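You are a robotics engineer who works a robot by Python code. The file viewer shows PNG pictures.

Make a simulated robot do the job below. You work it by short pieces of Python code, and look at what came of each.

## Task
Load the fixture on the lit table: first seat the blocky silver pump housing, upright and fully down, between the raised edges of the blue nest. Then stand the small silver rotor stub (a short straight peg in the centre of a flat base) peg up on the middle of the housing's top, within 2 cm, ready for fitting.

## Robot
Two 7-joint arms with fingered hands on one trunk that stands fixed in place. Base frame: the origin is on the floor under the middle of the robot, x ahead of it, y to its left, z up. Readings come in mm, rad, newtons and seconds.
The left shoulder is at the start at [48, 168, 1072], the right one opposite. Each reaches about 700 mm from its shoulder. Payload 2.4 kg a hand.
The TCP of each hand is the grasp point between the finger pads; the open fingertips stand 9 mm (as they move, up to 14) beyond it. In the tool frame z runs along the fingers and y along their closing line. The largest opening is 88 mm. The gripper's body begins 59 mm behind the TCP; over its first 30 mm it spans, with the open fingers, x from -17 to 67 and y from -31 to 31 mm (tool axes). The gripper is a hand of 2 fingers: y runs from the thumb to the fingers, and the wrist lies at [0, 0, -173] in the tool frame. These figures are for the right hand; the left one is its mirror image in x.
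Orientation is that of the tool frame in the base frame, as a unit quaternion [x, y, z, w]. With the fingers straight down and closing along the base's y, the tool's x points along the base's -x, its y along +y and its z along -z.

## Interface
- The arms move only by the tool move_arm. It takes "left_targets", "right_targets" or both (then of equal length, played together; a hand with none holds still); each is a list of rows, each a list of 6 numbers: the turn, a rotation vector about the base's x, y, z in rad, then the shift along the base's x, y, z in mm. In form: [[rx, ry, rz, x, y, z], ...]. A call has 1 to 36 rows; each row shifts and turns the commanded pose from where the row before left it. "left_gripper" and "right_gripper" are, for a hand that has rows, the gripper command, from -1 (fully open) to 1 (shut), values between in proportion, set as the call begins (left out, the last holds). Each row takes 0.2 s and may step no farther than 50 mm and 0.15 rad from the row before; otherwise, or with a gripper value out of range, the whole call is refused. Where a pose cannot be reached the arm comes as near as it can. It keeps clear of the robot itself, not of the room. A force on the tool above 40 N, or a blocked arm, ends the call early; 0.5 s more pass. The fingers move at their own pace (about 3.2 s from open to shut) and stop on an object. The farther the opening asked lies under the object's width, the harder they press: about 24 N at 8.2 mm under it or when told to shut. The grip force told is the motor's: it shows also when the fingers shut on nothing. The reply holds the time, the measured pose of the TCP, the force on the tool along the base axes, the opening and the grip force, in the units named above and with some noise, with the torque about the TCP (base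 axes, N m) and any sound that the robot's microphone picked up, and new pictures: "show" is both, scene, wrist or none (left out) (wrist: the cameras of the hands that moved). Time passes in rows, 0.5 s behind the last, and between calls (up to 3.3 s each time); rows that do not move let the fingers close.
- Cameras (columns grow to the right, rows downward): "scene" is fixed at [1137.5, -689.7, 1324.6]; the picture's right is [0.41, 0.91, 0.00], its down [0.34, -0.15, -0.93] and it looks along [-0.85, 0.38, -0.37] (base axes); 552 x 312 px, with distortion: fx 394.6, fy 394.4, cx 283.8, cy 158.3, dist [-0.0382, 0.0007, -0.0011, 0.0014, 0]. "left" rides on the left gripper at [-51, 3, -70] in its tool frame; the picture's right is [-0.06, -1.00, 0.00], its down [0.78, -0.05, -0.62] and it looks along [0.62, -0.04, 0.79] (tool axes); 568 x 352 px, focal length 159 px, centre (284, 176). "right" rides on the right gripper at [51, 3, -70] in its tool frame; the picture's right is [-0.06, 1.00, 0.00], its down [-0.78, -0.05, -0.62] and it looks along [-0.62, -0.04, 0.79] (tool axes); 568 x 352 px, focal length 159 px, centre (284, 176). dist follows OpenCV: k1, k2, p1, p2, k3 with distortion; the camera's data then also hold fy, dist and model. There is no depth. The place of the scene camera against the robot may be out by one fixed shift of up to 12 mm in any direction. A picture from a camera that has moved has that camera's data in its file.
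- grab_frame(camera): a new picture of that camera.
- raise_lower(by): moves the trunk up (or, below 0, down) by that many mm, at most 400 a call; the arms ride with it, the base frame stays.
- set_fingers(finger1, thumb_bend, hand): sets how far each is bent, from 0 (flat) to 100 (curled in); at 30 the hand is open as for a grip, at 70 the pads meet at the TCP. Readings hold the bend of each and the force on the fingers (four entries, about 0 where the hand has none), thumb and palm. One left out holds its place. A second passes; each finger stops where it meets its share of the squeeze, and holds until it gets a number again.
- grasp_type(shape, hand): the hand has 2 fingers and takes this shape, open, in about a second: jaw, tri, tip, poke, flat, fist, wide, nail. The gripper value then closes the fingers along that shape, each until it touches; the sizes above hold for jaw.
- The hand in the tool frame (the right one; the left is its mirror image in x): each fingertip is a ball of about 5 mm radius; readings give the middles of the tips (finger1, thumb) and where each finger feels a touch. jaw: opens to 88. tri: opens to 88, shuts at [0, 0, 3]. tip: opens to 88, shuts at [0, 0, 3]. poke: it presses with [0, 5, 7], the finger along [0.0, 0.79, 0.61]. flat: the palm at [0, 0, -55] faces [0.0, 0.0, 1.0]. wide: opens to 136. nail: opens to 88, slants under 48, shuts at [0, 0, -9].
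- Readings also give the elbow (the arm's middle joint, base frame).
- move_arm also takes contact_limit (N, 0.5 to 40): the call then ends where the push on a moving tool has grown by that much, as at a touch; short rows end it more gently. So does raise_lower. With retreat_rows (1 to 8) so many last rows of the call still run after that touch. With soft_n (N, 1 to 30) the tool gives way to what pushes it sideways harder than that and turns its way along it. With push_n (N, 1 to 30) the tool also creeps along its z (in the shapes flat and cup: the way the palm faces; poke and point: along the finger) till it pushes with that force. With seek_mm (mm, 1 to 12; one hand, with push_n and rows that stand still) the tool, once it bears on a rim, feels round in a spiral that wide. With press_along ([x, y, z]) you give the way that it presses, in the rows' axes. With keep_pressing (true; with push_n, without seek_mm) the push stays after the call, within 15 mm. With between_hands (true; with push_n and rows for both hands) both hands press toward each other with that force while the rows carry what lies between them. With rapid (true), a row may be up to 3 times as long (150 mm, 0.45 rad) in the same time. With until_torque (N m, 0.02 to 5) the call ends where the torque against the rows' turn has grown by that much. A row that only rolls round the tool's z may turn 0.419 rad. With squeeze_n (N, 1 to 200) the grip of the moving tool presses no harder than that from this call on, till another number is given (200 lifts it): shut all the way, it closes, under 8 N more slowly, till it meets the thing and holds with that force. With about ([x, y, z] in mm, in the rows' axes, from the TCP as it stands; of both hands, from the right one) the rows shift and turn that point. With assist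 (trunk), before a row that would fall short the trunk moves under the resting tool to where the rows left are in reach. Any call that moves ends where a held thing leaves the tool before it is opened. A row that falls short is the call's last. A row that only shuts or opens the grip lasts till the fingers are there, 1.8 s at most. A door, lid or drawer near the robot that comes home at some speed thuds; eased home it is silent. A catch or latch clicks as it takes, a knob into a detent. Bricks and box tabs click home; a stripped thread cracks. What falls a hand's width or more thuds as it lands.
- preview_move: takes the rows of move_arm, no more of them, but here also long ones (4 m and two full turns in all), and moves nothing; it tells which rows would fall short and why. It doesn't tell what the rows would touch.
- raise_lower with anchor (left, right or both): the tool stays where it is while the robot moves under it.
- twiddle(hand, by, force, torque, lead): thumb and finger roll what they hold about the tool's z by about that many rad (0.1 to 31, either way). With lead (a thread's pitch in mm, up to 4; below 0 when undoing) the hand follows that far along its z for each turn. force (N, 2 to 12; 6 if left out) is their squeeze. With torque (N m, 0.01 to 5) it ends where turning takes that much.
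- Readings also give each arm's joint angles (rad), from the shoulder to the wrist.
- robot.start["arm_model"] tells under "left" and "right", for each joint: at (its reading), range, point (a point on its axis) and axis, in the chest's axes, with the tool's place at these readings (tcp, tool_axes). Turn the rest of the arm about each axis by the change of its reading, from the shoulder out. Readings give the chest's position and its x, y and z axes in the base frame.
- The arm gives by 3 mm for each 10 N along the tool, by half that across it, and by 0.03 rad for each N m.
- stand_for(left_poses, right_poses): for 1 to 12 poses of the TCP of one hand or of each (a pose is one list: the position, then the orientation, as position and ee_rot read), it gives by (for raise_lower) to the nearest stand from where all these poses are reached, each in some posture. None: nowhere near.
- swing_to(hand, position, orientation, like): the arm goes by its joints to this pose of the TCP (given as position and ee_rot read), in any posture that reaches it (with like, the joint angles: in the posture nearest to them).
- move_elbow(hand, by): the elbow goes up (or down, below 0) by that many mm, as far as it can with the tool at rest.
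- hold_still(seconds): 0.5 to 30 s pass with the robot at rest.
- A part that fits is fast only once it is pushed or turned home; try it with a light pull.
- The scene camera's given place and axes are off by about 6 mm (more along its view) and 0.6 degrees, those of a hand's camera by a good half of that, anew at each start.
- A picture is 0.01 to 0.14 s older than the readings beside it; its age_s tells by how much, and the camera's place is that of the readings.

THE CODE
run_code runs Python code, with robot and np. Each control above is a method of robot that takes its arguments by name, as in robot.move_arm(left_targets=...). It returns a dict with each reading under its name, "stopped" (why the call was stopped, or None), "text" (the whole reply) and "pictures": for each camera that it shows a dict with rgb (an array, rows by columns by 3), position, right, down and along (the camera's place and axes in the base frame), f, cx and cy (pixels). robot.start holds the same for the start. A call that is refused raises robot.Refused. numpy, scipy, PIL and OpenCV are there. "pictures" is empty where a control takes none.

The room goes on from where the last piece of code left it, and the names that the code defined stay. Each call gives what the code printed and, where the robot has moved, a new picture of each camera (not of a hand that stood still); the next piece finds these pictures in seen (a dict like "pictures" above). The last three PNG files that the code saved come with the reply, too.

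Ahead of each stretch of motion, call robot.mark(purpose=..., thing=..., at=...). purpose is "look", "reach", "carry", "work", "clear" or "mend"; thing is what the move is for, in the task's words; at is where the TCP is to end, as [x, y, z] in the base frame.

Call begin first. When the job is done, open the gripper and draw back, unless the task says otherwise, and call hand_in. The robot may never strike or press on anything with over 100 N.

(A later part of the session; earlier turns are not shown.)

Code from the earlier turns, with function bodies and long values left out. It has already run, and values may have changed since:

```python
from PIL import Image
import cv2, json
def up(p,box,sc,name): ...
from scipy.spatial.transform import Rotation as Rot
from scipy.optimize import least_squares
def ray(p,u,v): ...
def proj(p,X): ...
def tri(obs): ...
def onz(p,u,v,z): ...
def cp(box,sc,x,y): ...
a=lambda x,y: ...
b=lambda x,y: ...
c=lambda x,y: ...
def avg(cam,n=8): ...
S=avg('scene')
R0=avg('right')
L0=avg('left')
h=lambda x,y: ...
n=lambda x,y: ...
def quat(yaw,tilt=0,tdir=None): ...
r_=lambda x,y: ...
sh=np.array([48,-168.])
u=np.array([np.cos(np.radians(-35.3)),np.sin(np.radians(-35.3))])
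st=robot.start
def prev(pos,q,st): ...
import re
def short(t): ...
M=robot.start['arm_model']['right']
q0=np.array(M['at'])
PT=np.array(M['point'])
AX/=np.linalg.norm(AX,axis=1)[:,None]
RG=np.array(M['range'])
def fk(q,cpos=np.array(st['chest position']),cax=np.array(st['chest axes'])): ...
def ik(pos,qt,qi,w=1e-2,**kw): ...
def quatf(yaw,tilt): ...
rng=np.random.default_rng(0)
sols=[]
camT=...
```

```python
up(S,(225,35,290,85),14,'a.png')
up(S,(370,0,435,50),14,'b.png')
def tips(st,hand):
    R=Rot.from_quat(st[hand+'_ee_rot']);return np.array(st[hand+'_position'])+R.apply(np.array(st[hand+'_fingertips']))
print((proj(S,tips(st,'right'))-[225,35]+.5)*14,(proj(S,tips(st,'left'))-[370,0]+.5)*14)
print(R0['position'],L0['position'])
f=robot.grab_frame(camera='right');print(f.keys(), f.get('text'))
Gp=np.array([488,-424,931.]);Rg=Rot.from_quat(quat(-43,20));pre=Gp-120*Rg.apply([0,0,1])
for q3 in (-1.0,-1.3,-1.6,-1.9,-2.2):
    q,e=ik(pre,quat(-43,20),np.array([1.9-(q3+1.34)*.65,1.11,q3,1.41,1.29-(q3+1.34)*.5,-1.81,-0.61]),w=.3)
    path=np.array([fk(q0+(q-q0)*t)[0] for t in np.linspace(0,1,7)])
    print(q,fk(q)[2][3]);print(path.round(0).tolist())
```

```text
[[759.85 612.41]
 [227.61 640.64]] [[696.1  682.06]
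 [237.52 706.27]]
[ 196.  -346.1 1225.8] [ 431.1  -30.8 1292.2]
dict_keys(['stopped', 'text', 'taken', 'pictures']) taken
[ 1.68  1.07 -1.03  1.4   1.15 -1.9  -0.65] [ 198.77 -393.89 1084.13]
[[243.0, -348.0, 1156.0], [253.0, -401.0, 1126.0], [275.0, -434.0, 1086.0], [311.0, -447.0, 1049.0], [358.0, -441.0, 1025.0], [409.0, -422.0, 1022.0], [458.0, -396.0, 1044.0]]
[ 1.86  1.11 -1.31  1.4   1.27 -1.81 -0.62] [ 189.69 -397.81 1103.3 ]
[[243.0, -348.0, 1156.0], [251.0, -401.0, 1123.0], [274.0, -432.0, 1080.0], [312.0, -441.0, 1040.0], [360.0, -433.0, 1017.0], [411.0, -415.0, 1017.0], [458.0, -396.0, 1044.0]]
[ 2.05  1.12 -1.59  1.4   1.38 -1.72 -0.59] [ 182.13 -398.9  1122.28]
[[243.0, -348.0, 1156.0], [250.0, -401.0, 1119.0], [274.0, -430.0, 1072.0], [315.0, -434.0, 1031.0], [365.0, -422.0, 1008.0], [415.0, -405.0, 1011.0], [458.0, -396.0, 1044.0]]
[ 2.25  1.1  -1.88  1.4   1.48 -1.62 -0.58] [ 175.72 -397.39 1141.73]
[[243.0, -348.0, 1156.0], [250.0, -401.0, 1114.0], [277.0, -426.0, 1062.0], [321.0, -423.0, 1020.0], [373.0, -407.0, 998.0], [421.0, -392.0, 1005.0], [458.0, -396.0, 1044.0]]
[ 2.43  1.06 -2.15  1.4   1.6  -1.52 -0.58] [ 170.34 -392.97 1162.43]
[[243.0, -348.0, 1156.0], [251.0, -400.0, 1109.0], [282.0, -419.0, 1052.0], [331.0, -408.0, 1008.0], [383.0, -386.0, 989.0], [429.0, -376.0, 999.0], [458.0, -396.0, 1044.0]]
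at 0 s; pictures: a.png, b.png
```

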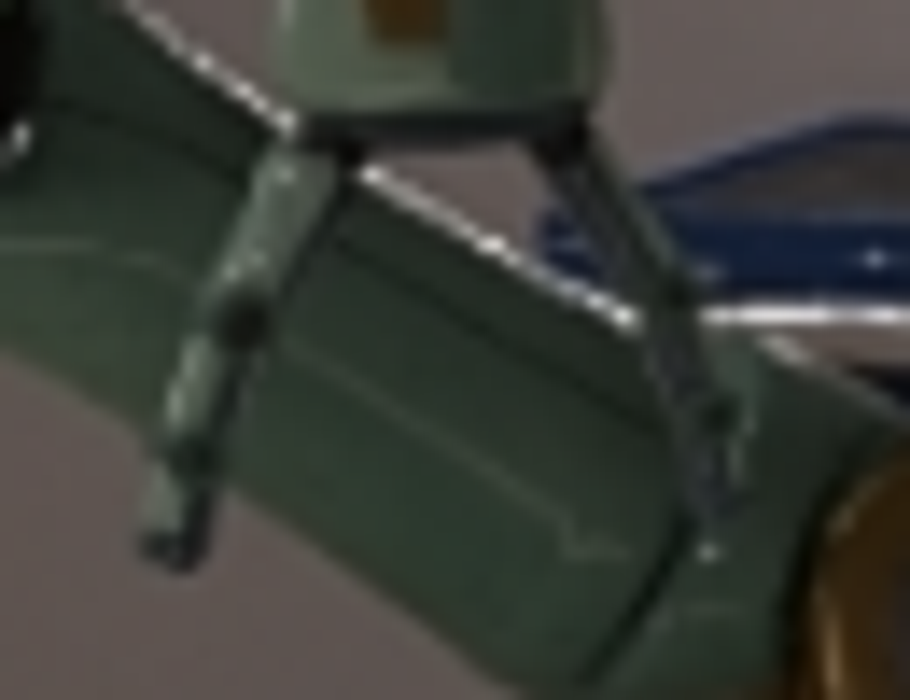

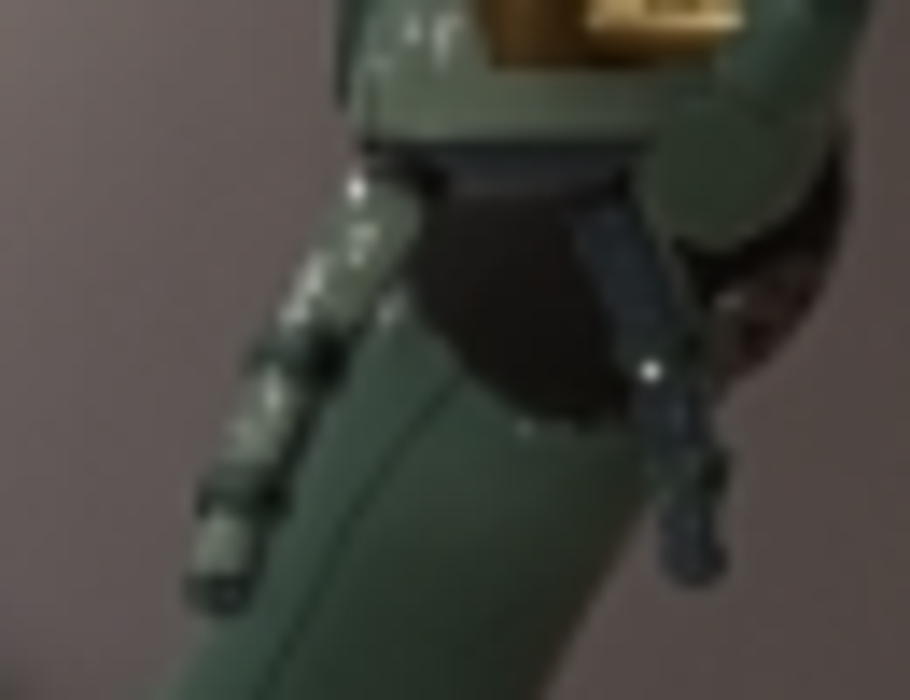

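```python
def corr(p,c):
    A=np.array([p['right'],p['down'],p['along']]).T
    U,_,Vt=np.linalg.svd(A);A=U@Vt
    B=A@Rot.from_rotvec(c[3:]).as_matrix()
    q=dict(p);q['position']=np.array(p['position'])+A@c[:3];q['right'],q['down'],q['along']=B.T
    return q
V={'S':(S,0),'R0':(R0,1),'L0':(L0,2)}
rh=lambda x,y:cp((235,160),14,x,y); w3=lambda x,y:cp((130,0),3,x,y); s4=lambda x,y:cp((180,0),4,x,y)
OBS={'stubtop':{'S':a(555,543),'R0':b(572,607)},'stubbase':{'S':a(562,595),'R0':b(584,564)},
'bore':{'S':h(368,230),'R0':rh(298,512),'L0':c(705,115)},'pinh':{'S':h(525,255),'R0':rh(434,587)},
'sh1':{'S':h(437,291),'R0':rh(337,608)},'sh2':{'S':h(440,172),'R0':rh(394,449),'L0':c(582,185)},
'blk1':{'S':s4(438,672),'R0':w3(536,421),'L0':w3(836,325)},'blk2':{'S':s4(162,630),'R0':w3(270,175),'L0':w3(896,494)},
'tab':{'S':n(915,232),'R0':r_(787,575)},'nearwallL':{'S':n(230,318),'R0':r_(185,610)},
'paper':{'S':a(230,80),'R0':(83,11),'L0':w3(969,527)},
'flangeTL':{'R0':rh(305,143),'L0':c(370,332)},'flangeTR':{'R0':rh(660,370),'L0':c(340,62)}}
KN=[('S',cp((225,35),14,712,525),tips(st,'right')[0]),('S',cp((225,35),14,175,545),tips(st,'right')[1]),
('S',cp((370,0),14,694,562),tips(st,'left')[0]),('S',cp((370,0),14,218,587),tips(st,'left')[1]),
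('R0',w3(762,468),tips(st,'right')[0]),('R0',w3(203,498),tips(st,'right')[1]),
('L0',w3(186,475),tips(st,'left')[0]),('L0',w3(727,497),tips(st,'left')[1])]
def BA(OBS,KN,verbose=True):
    names=list(OBS)
    X0=np.array([tri([(V[v][0],*uv) for v,uv in OBS[k].items()])[0] for k in names])
    sig=np.r_[8,8,9,.008,.008,.008,2.5,2.5,3,.005,.005,.005,2.5,2.5,3,.005,.005,.005]
    def f(x,show=False):
        C={v:corr(p,x[6*i:6*i+6]) for v,(p,i) in V.items()};X=x[18:].reshape(-1,3);r=[]
        for k,Xk in zip(names,X):
            e=[proj(C[v],Xk)[0]-uv for v,uv in OBS[k].items()];r+=[ee/.5 for ee in e]
            if show: print(k,Xk.round(1),{v:ee.round(1).tolist() for v,ee in zip(OBS[k],e)})
        for v,uv,Xk in KN:
            e=proj(C[v],Xk)[0]-uv;s_=np.hypot(.5,1.2*C[v]['f']/np.linalg.norm(Xk-C[v]['position']));r.append(e/s_)
            if show: print('known',v,e.round(1))
        return np.r_[np.ravel(r),x[:18]/sig]
    r=least_squares(f,np.r_[np.zeros(18),X0.ravel()],loss='soft_l1',f_scale=2,x_scale=np.r_[sig,np.ones(X0.size)*3])
    f(r.x,verbose);cs=r.x[:18].reshape(3,6);print(cs[:,:3],np.degrees(cs[:,3:]))
    return cs,dict(zip(names,r.x[18:].reshape(-1,3)))
np.set_printoptions(precision=2,suppress=True,linewidth=170)
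CS,PTS=BA(OBS,KN)
```

```text
stubtop [ 615.5 -561.3  916.2] {'S': [-0.1, -0.0], 'R0': [0.3, 0.0]}
stubbase [ 611.1 -559.6  891.9] {'S': [-0.2, -0.0], 'R0': [0.4, 0.0]}
bore [ 490.2 -437.7  938.3] {'S': [-0.2, -0.0], 'R0': [0.0, 0.3], 'L0': [-0.1, -0.1]}
pinh [ 511.  -415.9  938.3] {'S': [0.0, -0.0], 'R0': [-0.0, -0.0]}
sh1 [ 515.7 -434.8  938.1] {'S': [-0.0, 0.0], 'R0': [0.1, 0.0]}
sh2 [ 475.1 -417.8  938.4] {'S': [-0.3, -0.2], 'R0': [0.0, 0.2], 'L0': [-0.2, -0.2]}
blk1 [ 343.1 -309.   936.9] {'S': [0.8, 0.2], 'R0': [-0.2, -0.2], 'L0': [0.3, 0.3]}
blk2 [ 206.5 -439.4  939.2] {'S': [0.8, -0.3], 'R0': [-1.1, 0.3], 'L0': [-1.3, -0.2]}
tab [ 434.5 -529.9  954.1] {'S': [0.8, 0.2], 'R0': [-0.9, -0.0]}
nearwallL [ 428.4 -648.   961.2] {'S': [0.2, 0.1], 'R0': [-0.3, 0.1]}
paper [ 142.  -620.5  897.2] {'S': [-8.6, -0.4], 'R0': [2.3, -0.7], 'L0': [6.0, 0.6]}
flangeTL [ 442.  -434.1  891.1] {'R0': [-0.2, 0.3], 'L0': [-0.2, 0.0]}
flangeTR [ 501.6 -371.9  890.6] {'R0': [0.3, -0.5], 'L0': [0.2, -0.0]}
known S [0.3 0. ]
known S [-0.2  0.9]
known S [-0.6 -0.1]
known S [0.  0.1]
known R0 [ 0.2 -2. ]
known R0 [0.1 2.8]
known L0 [ 0.4 -0.2]
known L0 [-0.1  0.9]
[[ 4.38  7.64 18.31]
 [-3.13 -1.16  6.75]
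 [-0.15  3.71  1.66]] [[-0.22  0.02  0.7 ]
 [-1.08  0.27  0.61]
 [-0.79  0.57  0.03]]
at 0 s; pictures: none, as the robot has not moved
```

```python
del OBS['paper']
Gp=np.array([494,-426,930.]);pre=Gp-110*Rg.apply([0,0,1])
q,e=ik(pre,quat(-43,20),np.array([1.9,1.11,-1.36,1.41,1.29,-1.81,-0.61]),w=.3)
robot.mark(purpose='reach',thing='pump housing',at=Gp.tolist())
st1=robot.swing_to(hand='right',position=pre.tolist(),orientation=quat(-43,20).tolist(),like=q.tolist())
print(pre,q);print(st1['text'])
R1=avg('right');S1=avg('scene')
print({k:v for k,v in R1.items() if k!='rgb'})
up(R1,(0,0,568,352),2,'a.png')
```

```text
[ 466.48 -400.34 1033.37] [ 1.87  1.09 -1.37  1.36  1.28 -1.75 -0.63]
clock: 3.2
left_position: [378.7, -34.8, 1223.9]
left_ee_rot: [-0.001, 1.0, 0.001, -0.001]
left_wrist_force: [-0.1, -0.3, 0.3]
left_ft_torque: [0.01, 0.0, 0.0]
left_finger_gap: 87.7
left_grip_force: 0.0
left_shape: jaw
left_bend: [30.0, 30.0]
left_finger forces: [0.1, 0.0, 0.0, 0.1, 0.1, 0.0]
left_fingertips: [[0.4, 49.2, 3.1], [0.0, -49.7, 3.0]]
left_joint angles: [2.55, -0.052, -1.777, 0.759, -0.771, 2.018, -0.661]
left_elbow: [226.6, 127.8, 1272.7]
right_position: [465.8, -401.0, 1033.1]
right_ee_rot: [0.362, 0.916, -0.061, 0.16]
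right_wrist_force: [-0.2, -0.1, -1.2]
right_ft_torque: [0.03, -0.02, 0.02]
right_finger_gap: 88.3
right_grip_force: 0.1
right_shape: jaw
right_bend: [30.0, 30.0]
right_finger forces: [0.1, 0.0, 0.1, 0.1, 0.0, 0.0]
right_fingertips: [[0.4, 49.4, 4.2], [0.0, -50.2, 3.2]]
right_joint angles: [1.862, 1.108, -1.347, 1.384, 1.278, -1.765, -0.62]
right_elbow: [190.5, -398.4, 1104.1]
trunk travel left (down, up): [-302.0, 548.0]
chest position: [31.9, -1.8, 1073.1]
chest axes: [[0.9932, 0.0002, -0.1167], [0.0, 1.0, 0.0017], [0.1167, -0.0017, 0.9932]]
{'position': array([ 414.7, -349. , 1082.4]), 'right': array([0.72, 0.69, 0.03]), 'down': array([ 0.35, -0.4 ,  0.85]), 'along': array([ 0.59, -0.6 , -0.53]), 'f': 159.2, 'cx': 284.0, 'cy': 176.0, 'age_s': 0.026}
at 3 s; pictures: scene, right, a.png
```

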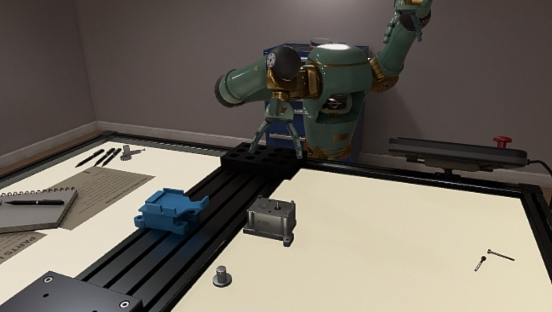

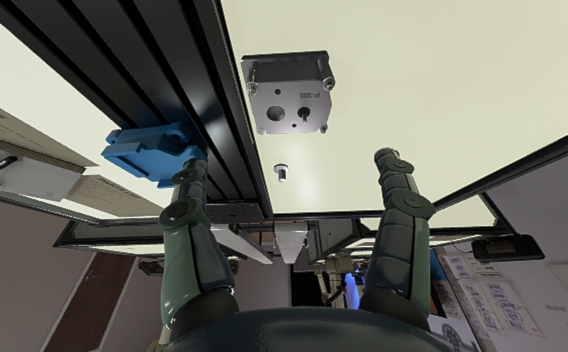

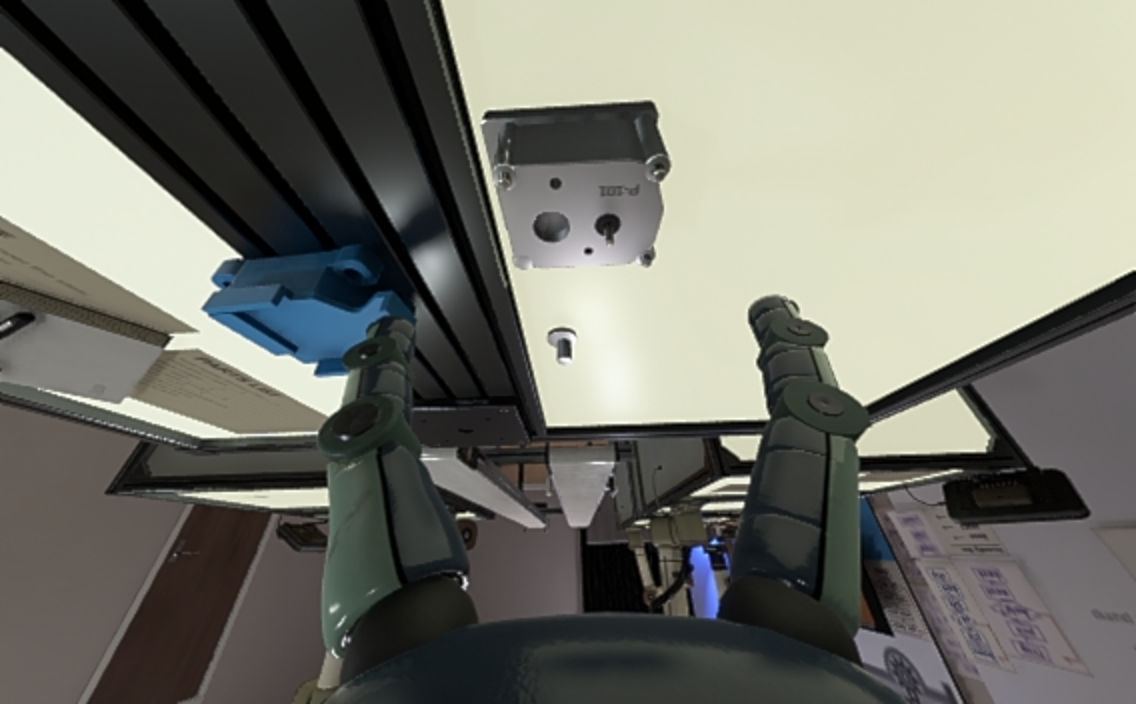

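```python
up(R1,(232,42,342,192),8,'a.png')
up(R1,(95,112,215,197),10,'b.png')
up(S1,(240,110,320,170),12,'c.png')
```

```text
at 3 s; pictures: a.png, b.png, c.png
```

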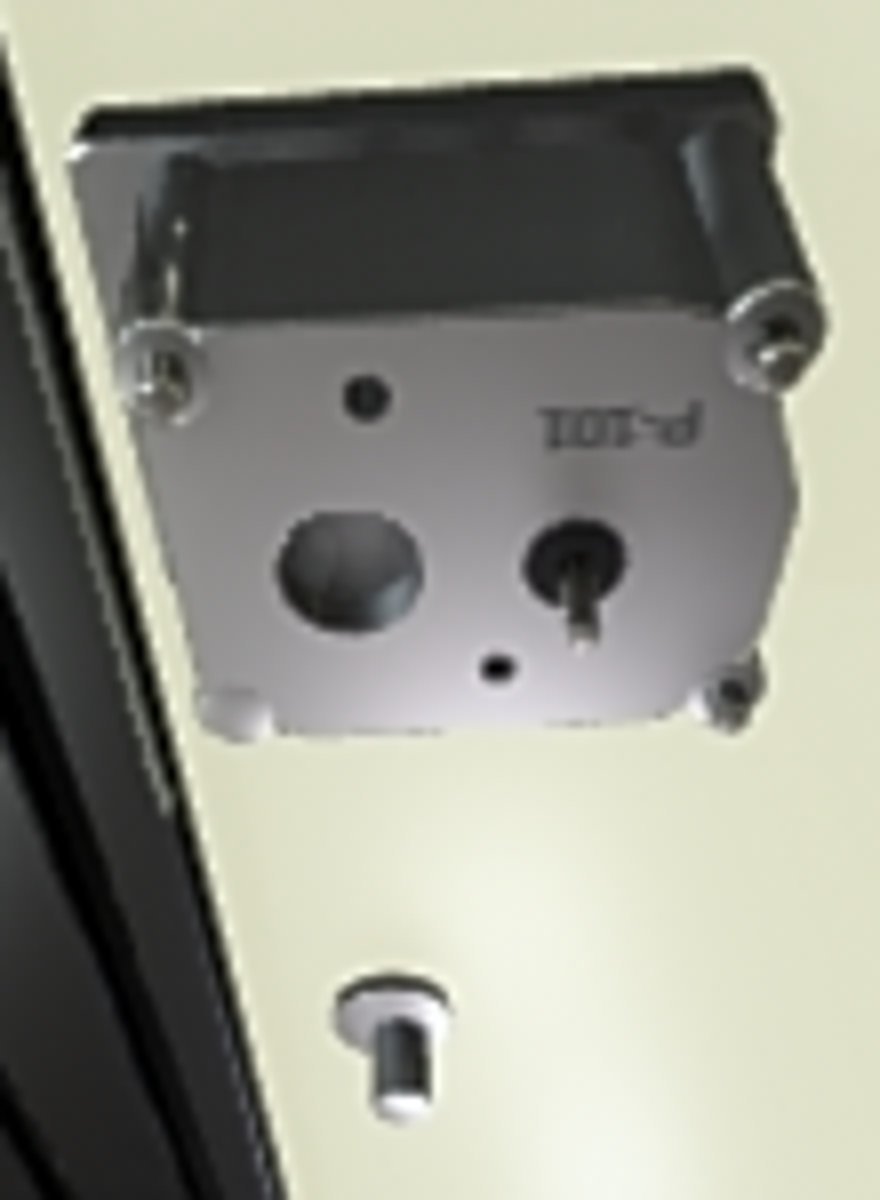

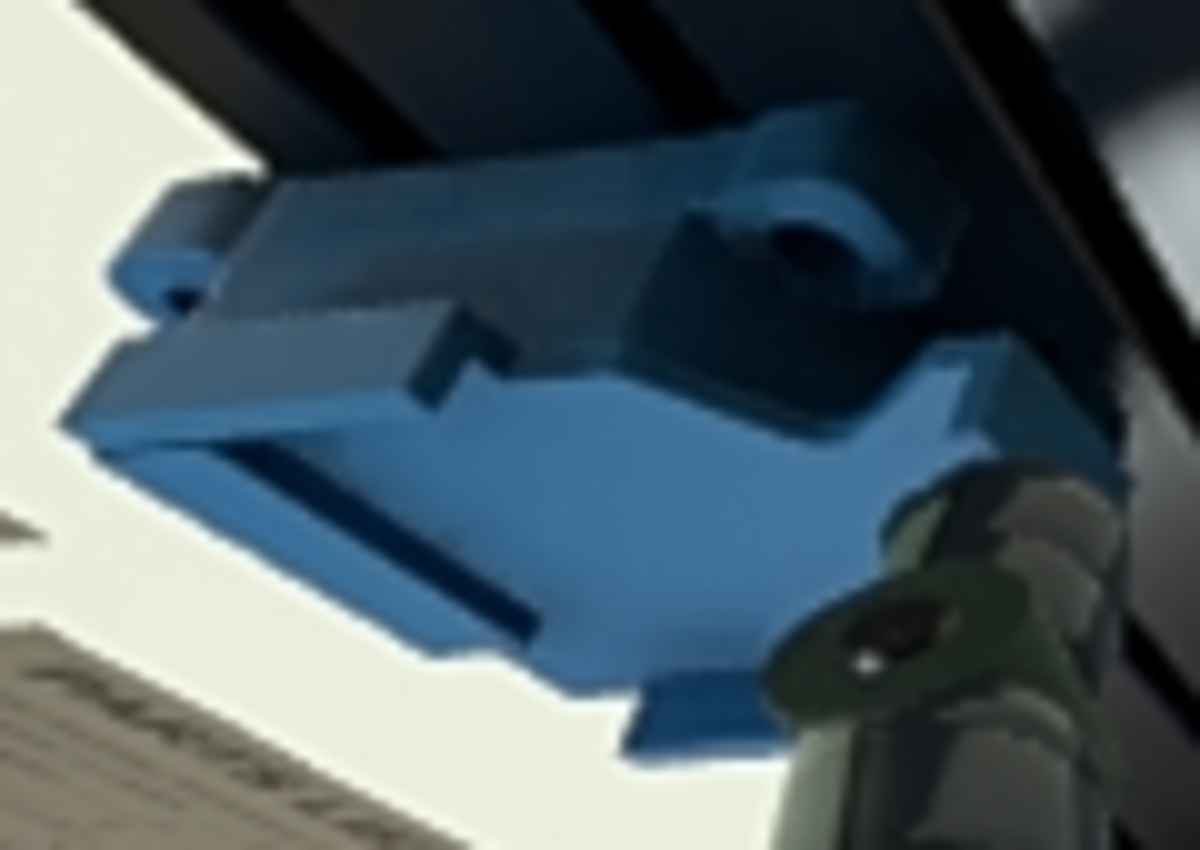

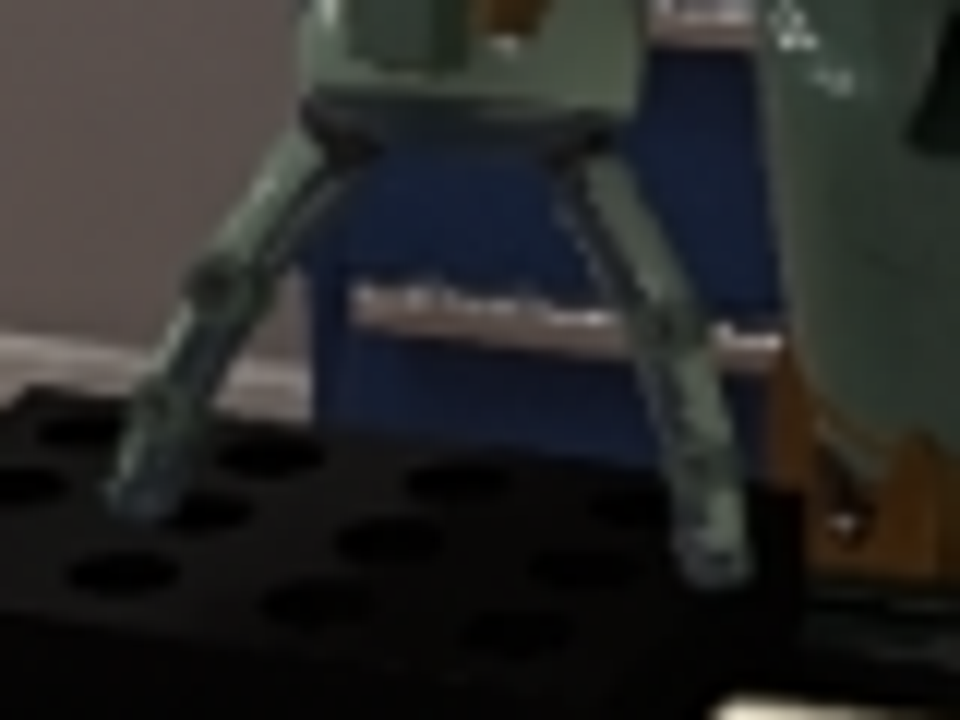

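```python
V['R1']=(R1,1)
h1=lambda x,y:cp((232,42),8,x,y); n1=lambda x,y:cp((95,112),10,x,y)
OBS['stubtop']['R1']=h1(403,1107);OBS['stubbase']['R1']=h1(394,1018);OBS['bore']['R1']=h1(351,572);OBS['pinh']['R1']=h1(575,563)
OBS['sh1']['R1']=h1(497,668);OBS['sh2']['R1']=h1(367,398)
OBS['pintop']={'S':h(522,187),'R1':h1(584,640),'R0':rh(428,645)}
OBS['farOR']={'S':n(648,168),'R1':n1(405,387)}
OBS['farIR']={'S':n(638,178),'R1':n1(436,410)}
OBS['farOL']={'S':n(430,140),'R1':n1(60,425),'R0':r_(235,318)}
OBS['blockI']={'S':n(305,303),'R1':n1(528,645),'R0':r_(232,510)}
OBS['blockO']={'S':n(222,292),'R1':n1(432,658)}
OBS['nearwallL']['R1']=n1(637,765)
OBS['floorc']={'S':n(697,243),'R1':n1(612,370)}
OBS['floorL']={'S':n(148,380),'R1':n1(570,697)}
OBS['tab']['R1']=n1(978,430)
for k in ('flangeTL','flangeTR'): OBS.pop(k)
KN=[k for k in KN if k[0]!='R0']
KN+=[('S',cp((240,110),12,712,558),tips(st1,'right')[0]),('S',cp((240,110),12,142,492),tips(st1,'right')[1])]
up(R1,(150,135,240,235),9,'a.png');up(R1,(355,135,445,235),9,'b.png')
CS,PTS=BA(OBS,KN)
Rc=corr(R1,CS[1]);pp=proj(Rc,tips(st1,'right'));print((pp[0]-[355,135]+.5)*9,(pp[1]-[150,135]+.5)*9)
pp=proj(R1,tips(st1,'right'));print((pp[0]-[355,135]+.5)*9,(pp[1]-[150,135]+.5)*9)
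print(Rot.from_quat(st1['right_ee_rot']).inv().apply(R1['position']-st1['right_position']))
```

```text
stubtop [ 614.7 -561.8  911.4] {'S': [0.1, 0.0], 'R0': [0.1, -0.0], 'R1': [-0.1, 0.1]}
stubbase [ 610.1 -560.   886.6] {'S': [0.0, 0.1], 'R0': [0.4, -0.0], 'R1': [-0.2, 0.2]}
bore [ 488.5 -436.8  933.7] {'S': [0.0, 0.0], 'R0': [0.4, -0.0], 'L0': [-0.3, 0.0], 'R1': [-0.1, 0.5]}
pinh [ 509.  -415.2  934. ] {'S': [-0.0, -0.0], 'R0': [0.1, -0.2], 'R1': [0.0, 0.1]}
sh1 [ 514.1 -434.2  933.9] {'S': [-0.0, 0.0], 'R0': [0.2, -0.1], 'R1': [-0.0, 0.1]}
sh2 [ 473.7 -417.1  934.1] {'S': [-0.2, -0.1], 'R0': [0.3, 0.0], 'L0': [0.0, -0.3], 'R1': [-0.2, -0.1]}
blk1 [ 341.6 -308.2  932.5] {'S': [0.6, 0.4], 'R0': [0.1, -0.2], 'L0': [0.5, 0.4]}
blk2 [ 203.6 -441.2  933.7] {'S': [-0.0, 0.0], 'R0': [0.0, -0.0], 'L0': [0.0, 0.0]}
tab [ 441.9 -533.5  954.8] {'S': [0.3, 0.1], 'R0': [-1.4, 3.5], 'R1': [-0.0, -0.7]}
nearwallL [ 429.8 -650.3  958.4] {'S': [-0.1, 0.1], 'R0': [0.2, -0.0], 'R1': [-0.1, 0.1]}
pintop [ 509.6 -415.8  948.1] {'S': [0.0, -0.0], 'R1': [0.1, 0.0], 'R0': [-0.1, -0.1]}
farOR [ 391.9 -571.8  953.3] {'S': [-0.0, -0.1], 'R1': [0.0, -0.0]}
farIR [ 395.  -574.3  953.4] {'S': [-0.1, -0.1], 'R1': [0.0, -0.1]}
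farOL [ 363.5 -606.5  953.4] {'S': [0.2, 0.1], 'R1': [0.0, 0.1], 'R0': [-0.1, -0.2]}
blockI [ 411.2 -636.4  949.7] {'S': [0.0, -0.2], 'R1': [0.2, -0.2], 'R0': [-0.3, 0.0]}
blockO [ 401.4 -649.6  950. ] {'S': [-0.1, -0.2], 'R1': [0.1, -0.1]}
floorc [ 408.  -567.   944.3] {'S': [-0.1, -0.1], 'R1': [0.0, -0.0]}
floorL [ 418.4 -664.6  944. ] {'S': [0.0, 0.0], 'R1': [-0.0, 0.0]}
known S [ 0.5 -0.8]
known S [ 0.2 -0.1]
known S [-0.8  0. ]
known S [ 0. -0.]
known L0 [-0.1 -0.3]
known L0 [0.1 0.9]
known S [-0.5  0.8]
known S [-0.9  0.3]
[[ 1.05  7.74 14.05]
 [-1.9   1.18  5.99]
 [ 1.19  4.08  2.02]] [[-0.38  0.24  0.44]
 [-0.15  0.07  0.07]
 [-0.57 -0.06 -0.02]]
[244.3  204.16] [407.8  308.47]
[156.97 238.86] [432.59 333.59]
[ 51.93   3.27 -70.98]
at 3 s; pictures: a.png, b.png
```

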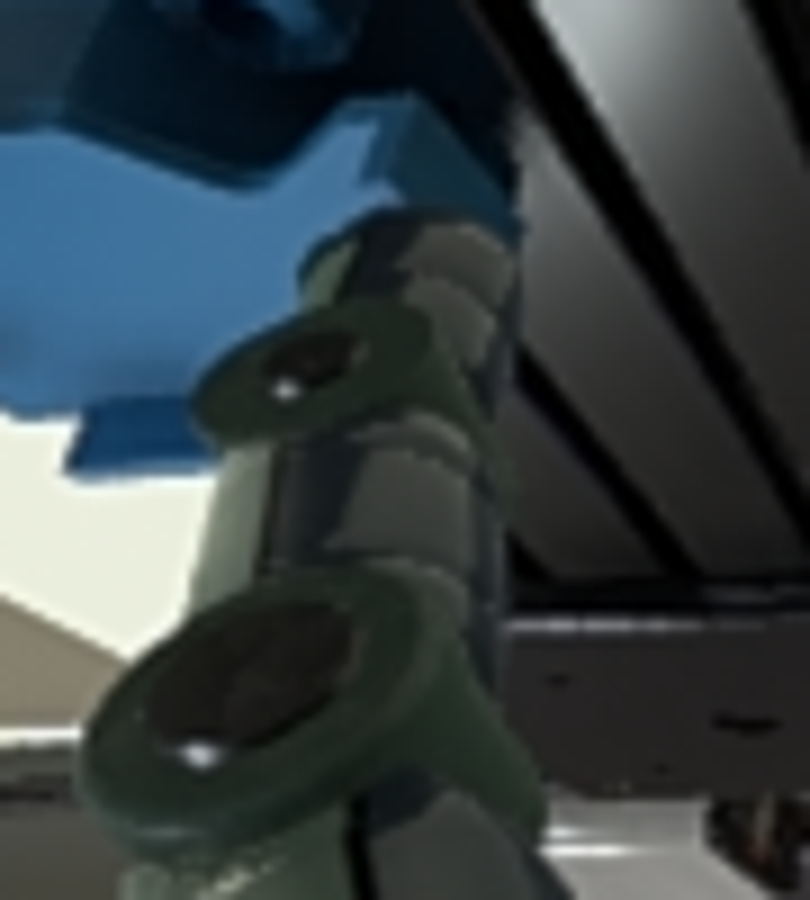

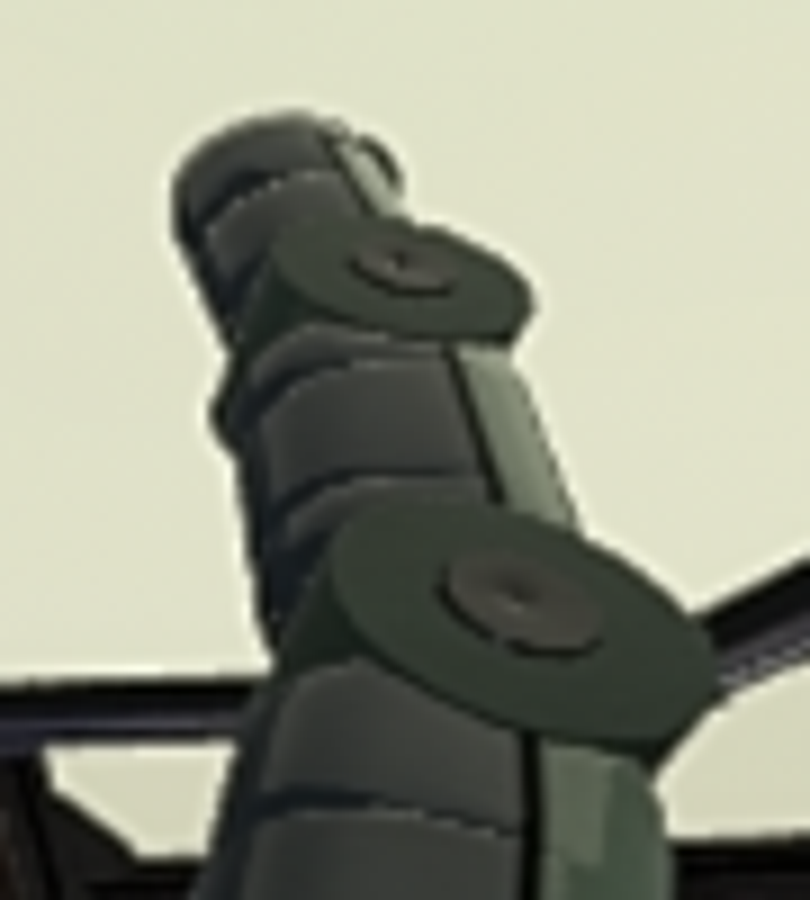

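```python
del OBS['tab']['R0']
KN+=[('R1',cp((355,135),9,280,200),tips(st1,'right')[0]),('R1',cp((150,135),9,405,290),tips(st1,'right')[1])]
CS,PTS=BA(OBS,KN)
Rc=corr(R1,CS[1]);Sc=corr(S,CS[0]);R0c=corr(R0,CS[1]);Lc=corr(L0,CS[2])
def UV(ang):
    t=np.radians(ang);return np.array([np.cos(t),np.sin(t),0]),np.array([np.sin(t),-np.cos(t),0])
def ortho(p,ctr,ang,z,half=(65,55),sc=8):
    U,W=UV(ang)
    uu,ww=np.meshgrid(np.arange(-half[0]*sc,half[0]*sc)/sc,np.arange(-half[1]*sc,half[1]*sc)/sc)
    X=np.array([ctr[0],ctr[1],z])+uu[...,None]*U+ww[...,None]*W
    m=proj(p,X.reshape(-1,3)).reshape(*uu.shape,2).astype(np.float32)
    im=cv2.remap(p['rgb'],m[...,0],m[...,1],cv2.INTER_CUBIC);im=(255*(im/255.)**.7).astype(np.uint8)
    ov=im.copy()
    for k in range(-(half[0]//10)*10,half[0],10):
        x=int((k+half[0])*sc);cv2.line(ov,(x,0),(x,im.shape[0]),(255,0,0),1);cv2.putText(im,str(k),(x+2,14),0,.5,(255,0,0),1)
    for k in range(-(half[1]//10)*10,half[1],10):
        y=int((k+half[1])*sc);cv2.line(ov,(0,y),(im.shape[1],y),(255,0,0),1);cv2.putText(im,str(k),(2,y-2),0,.5,(255,0,0),1)
    return cv2.addWeighted(im,.7,ov,.3,0)
zt=np.mean([PTS[k][2] for k in('bore','pinh','sh1','sh2')]);print(zt)
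Hc=np.array([497,-427.])
Image.fromarray(ortho(Rc,Hc,47,zt)).save('a.png')
Nc=np.array([420,-592.])
Image.fromarray(ortho(Sc,Nc,50,PTS['floorc'][2],(75,55))).save('b.png')
Image.fromarray(ortho(Rc,Nc,50,PTS['floorc'][2],(75,55))).save('c.png')
```

```text
stubtop [ 614.5 -562.4  911.2] {'S': [0.1, 0.0], 'R0': [-0.0, 0.0], 'R1': [-0.1, 0.0]}
stubbase [ 609.9 -560.6  886.4] {'S': [0.0, 0.1], 'R0': [0.3, -0.0], 'R1': [-0.2, 0.1]}
bore [ 488.7 -437.6  933.8] {'S': [-0.0, 0.0], 'R0': [0.2, 0.1], 'L0': [-0.3, 0.1], 'R1': [0.0, 0.5]}
pinh [ 509.2 -416.   934. ] {'S': [-0.1, -0.0], 'R0': [-0.0, -0.1], 'R1': [0.1, 0.0]}
sh1 [ 514.2 -435.   933.9] {'S': [-0.1, -0.0], 'R0': [0.1, -0.0], 'R1': [0.0, 0.0]}
sh2 [ 474.  -417.9  934.2] {'S': [-0.3, -0.1], 'R0': [0.2, 0.1], 'L0': [0.0, -0.3], 'R1': [-0.1, -0.2]}
blk1 [ 341.8 -308.8  932.6] {'S': [0.6, 0.5], 'R0': [0.1, -0.2], 'L0': [0.6, 0.4]}
blk2 [ 204.2 -441.4  934.2] {'S': [-0.0, 0.0], 'R0': [0.0, -0.1], 'L0': [0.1, -0.1]}
tab [ 442.5 -534.7  955.3] {'S': [0.0, 0.0], 'R1': [-0.0, 0.0]}
nearwallL [ 430.  -650.6  958.4] {'S': [0.0, 0.1], 'R0': [0.1, 0.0], 'R1': [-0.1, 0.1]}
pintop [ 509.8 -416.6  948.1] {'S': [-0.1, -0.0], 'R1': [0.1, -0.1], 'R0': [-0.3, 0.0]}
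farOR [ 392.3 -572.2  953.4] {'S': [-0.0, -0.0], 'R1': [0.0, -0.0]}
farIR [ 395.4 -574.7  953.5] {'S': [-0.1, -0.1], 'R1': [0.0, -0.0]}
farOL [ 364.  -606.7  953.4] {'S': [0.2, 0.1], 'R1': [0.0, 0.1], 'R0': [-0.2, -0.1]}
blockI [ 411.5 -636.7  949.7] {'S': [0.1, -0.2], 'R1': [0.2, -0.3], 'R0': [-0.4, 0.1]}
blockO [ 401.7 -649.9  950. ] {'S': [-0.1, -0.2], 'R1': [0.1, -0.1]}
floorc [ 408.3 -567.5  944.4] {'S': [-0.0, -0.1], 'R1': [0.0, -0.0]}
floorL [ 418.7 -664.9  944. ] {'S': [0.0, 0.1], 'R1': [-0.0, 0.0]}
known S [ 0.6 -0.8]
known S [ 0.3 -0.1]
known S [-0.8  0. ]
known S [ 0.1 -0. ]
known L0 [-0.3 -0.3]
known L0 [-0.1  0.8]
known S [-0.2  0.6]
known S [-0.6  0.2]
known R1 [-2.  -0.6]
known R1 [-0.1  1.1]
[[-0.44  8.98 14.28]
 [-2.21  1.69  7.07]
 [ 1.18  4.1   2.  ]] [[-0.31  0.32  0.46]
 [-0.08  0.03  0.07]
 [-0.55 -0.01  0.  ]]
933.9620084963412
at 3 s; pictures: a.png, b.png, c.png
```

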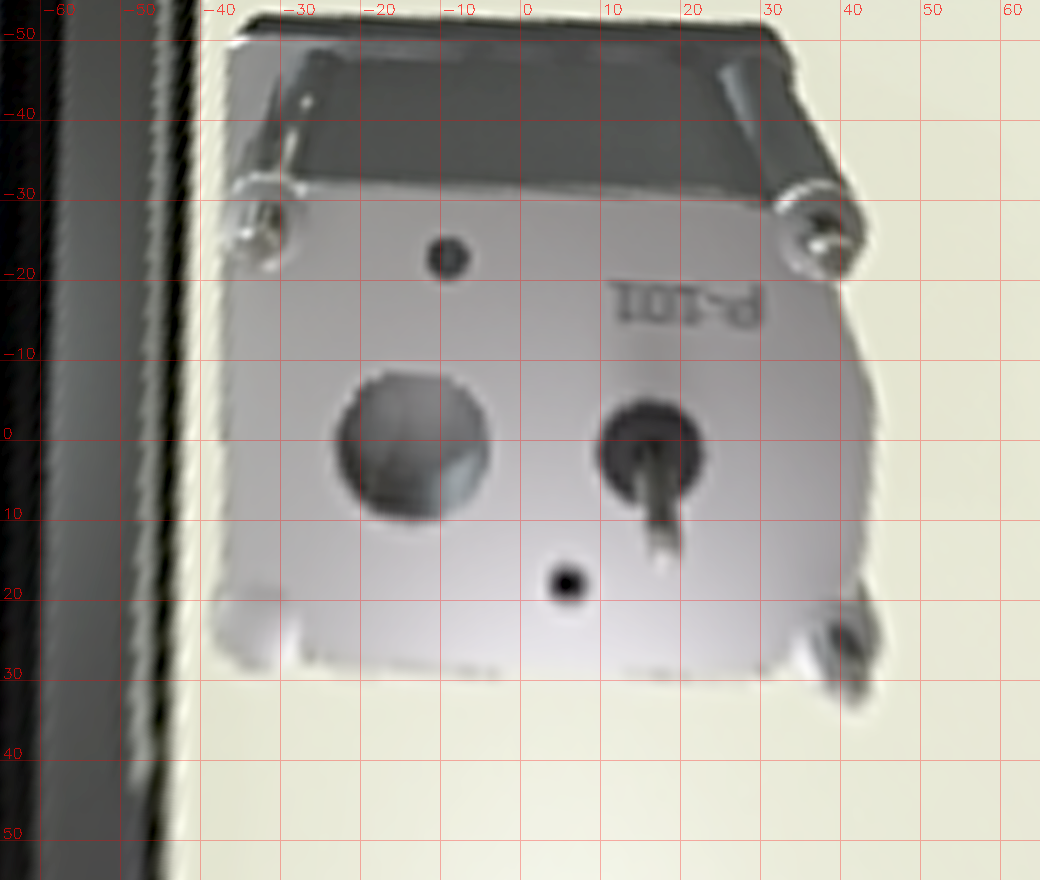

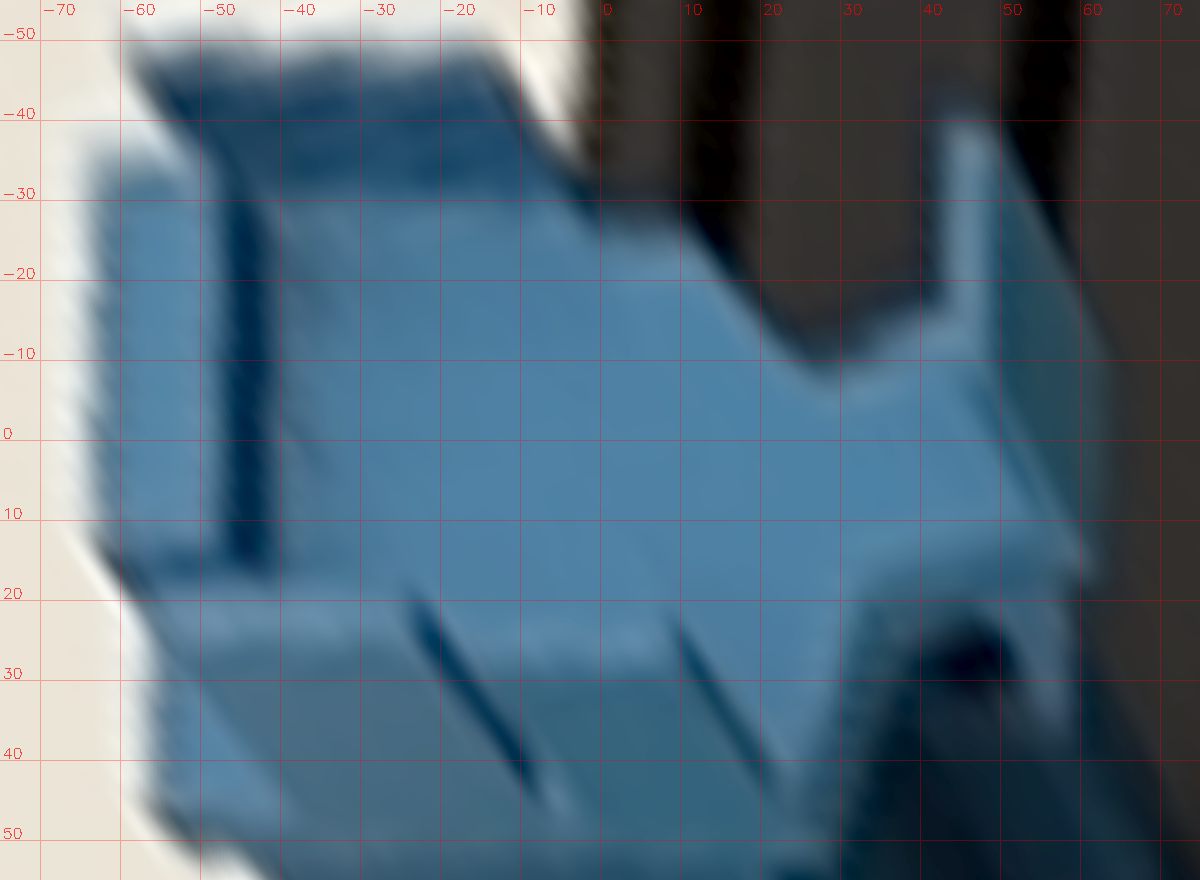

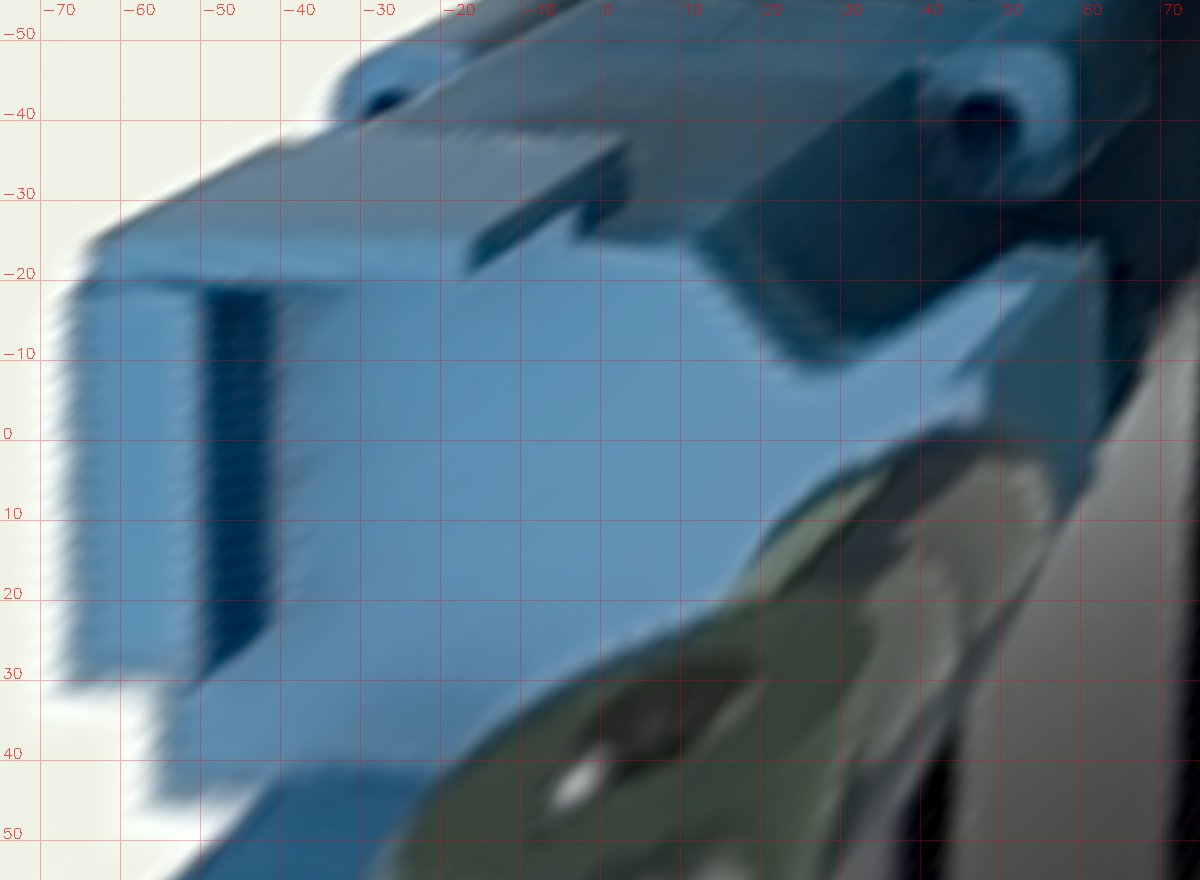

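```python
U,W=UV(44.9)
def hw(X,c=Hc,ang=44.9):
    U,W=UV(ang);d=np.array(X)-np.r_[c,0];return np.array([d@U,d@W,X[2]]).round(1)
for z in (880,882,884):
    print(z,'R1 bottom edge',[hw(onz(Rc,*h1(*p),z)) for p in [(88,108),(420,87),(755,67)]],'S bottom',[hw(onz(Sc,*h(*p),z)) for p in [(145,528),(370,573),(585,614),(592,675),(655,680)]])
for z in (888,890,892):
    print(z,'R1 wall foot',hw(onz(Rc,*h1(420,148),z)),'flange top corner',hw(onz(Rc,*h1(68,152),z)),'S',hw(onz(Sc,*h(140,478),z)),hw(onz(Sc,*h(632,598),z)))
Image.fromarray(ortho(Sc,Hc,44.9,890)).save('a.png')
Image.fromarray(ortho(Rc,Hc,44.9,890)).save('b.png')
Image.fromarray(ortho(Rc,Hc,44.9,zt)).save('c.png')
```

```text
880 R1 bottom edge [array([-46.2, -32. , 880. ]), array([ -1.9, -32.9, 880. ]), array([ 42.2, -33.7, 880. ])] S bottom [array([-47.3,  28.4, 880. ]), array([ -3.2,  27.9, 880. ]), array([ 37.2,  26.9, 880. ]), array([ 44.8,  43.8, 880. ]), array([ 55.4,  41.6, 880. ])]
882 R1 bottom edge [array([-45.7, -32.7, 882. ]), array([ -2. , -33.6, 882. ]), array([ 41.7, -34.4, 882. ])] S bottom [array([-45.8,  31.1, 882. ]), array([ -2. ,  30.6, 882. ]), array([ 38.2,  29.8, 882. ]), array([ 45.8,  46.6, 882. ]), array([ 56.4,  44.3, 882. ])]
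884 R1 bottom edge [array([-45.3, -33.4, 884. ]), array([ -2. , -34.4, 884. ]), array([ 41.2, -35.1, 884. ])] S bottom [array([-44.4,  33.9, 884. ]), array([ -0.7,  33.4, 884. ]), array([ 39.3,  32.5, 884. ]), array([ 46.8,  49.3, 884. ]), array([ 57.4,  47. , 884. ])]
888 R1 wall foot [ -2.2 -29.1 888. ] flange top corner [-48.3 -30.2 888. ] S [-49.6  24.8 888. ] [ 47.4  30.8 888. ]
890 R1 wall foot [ -2.2 -29.9 890. ] flange top corner [-47.9 -31.  890. ] S [-48.1  27.7 890. ] [ 48.4  33.6 890. ]
892 R1 wall foot [ -2.3 -30.7 892. ] flange top corner [-47.4 -31.8 892. ] S [-46.7  30.6 892. ] [ 49.4  36.4 892. ]
at 3 s; pictures: a.png, b.png, c.png
```

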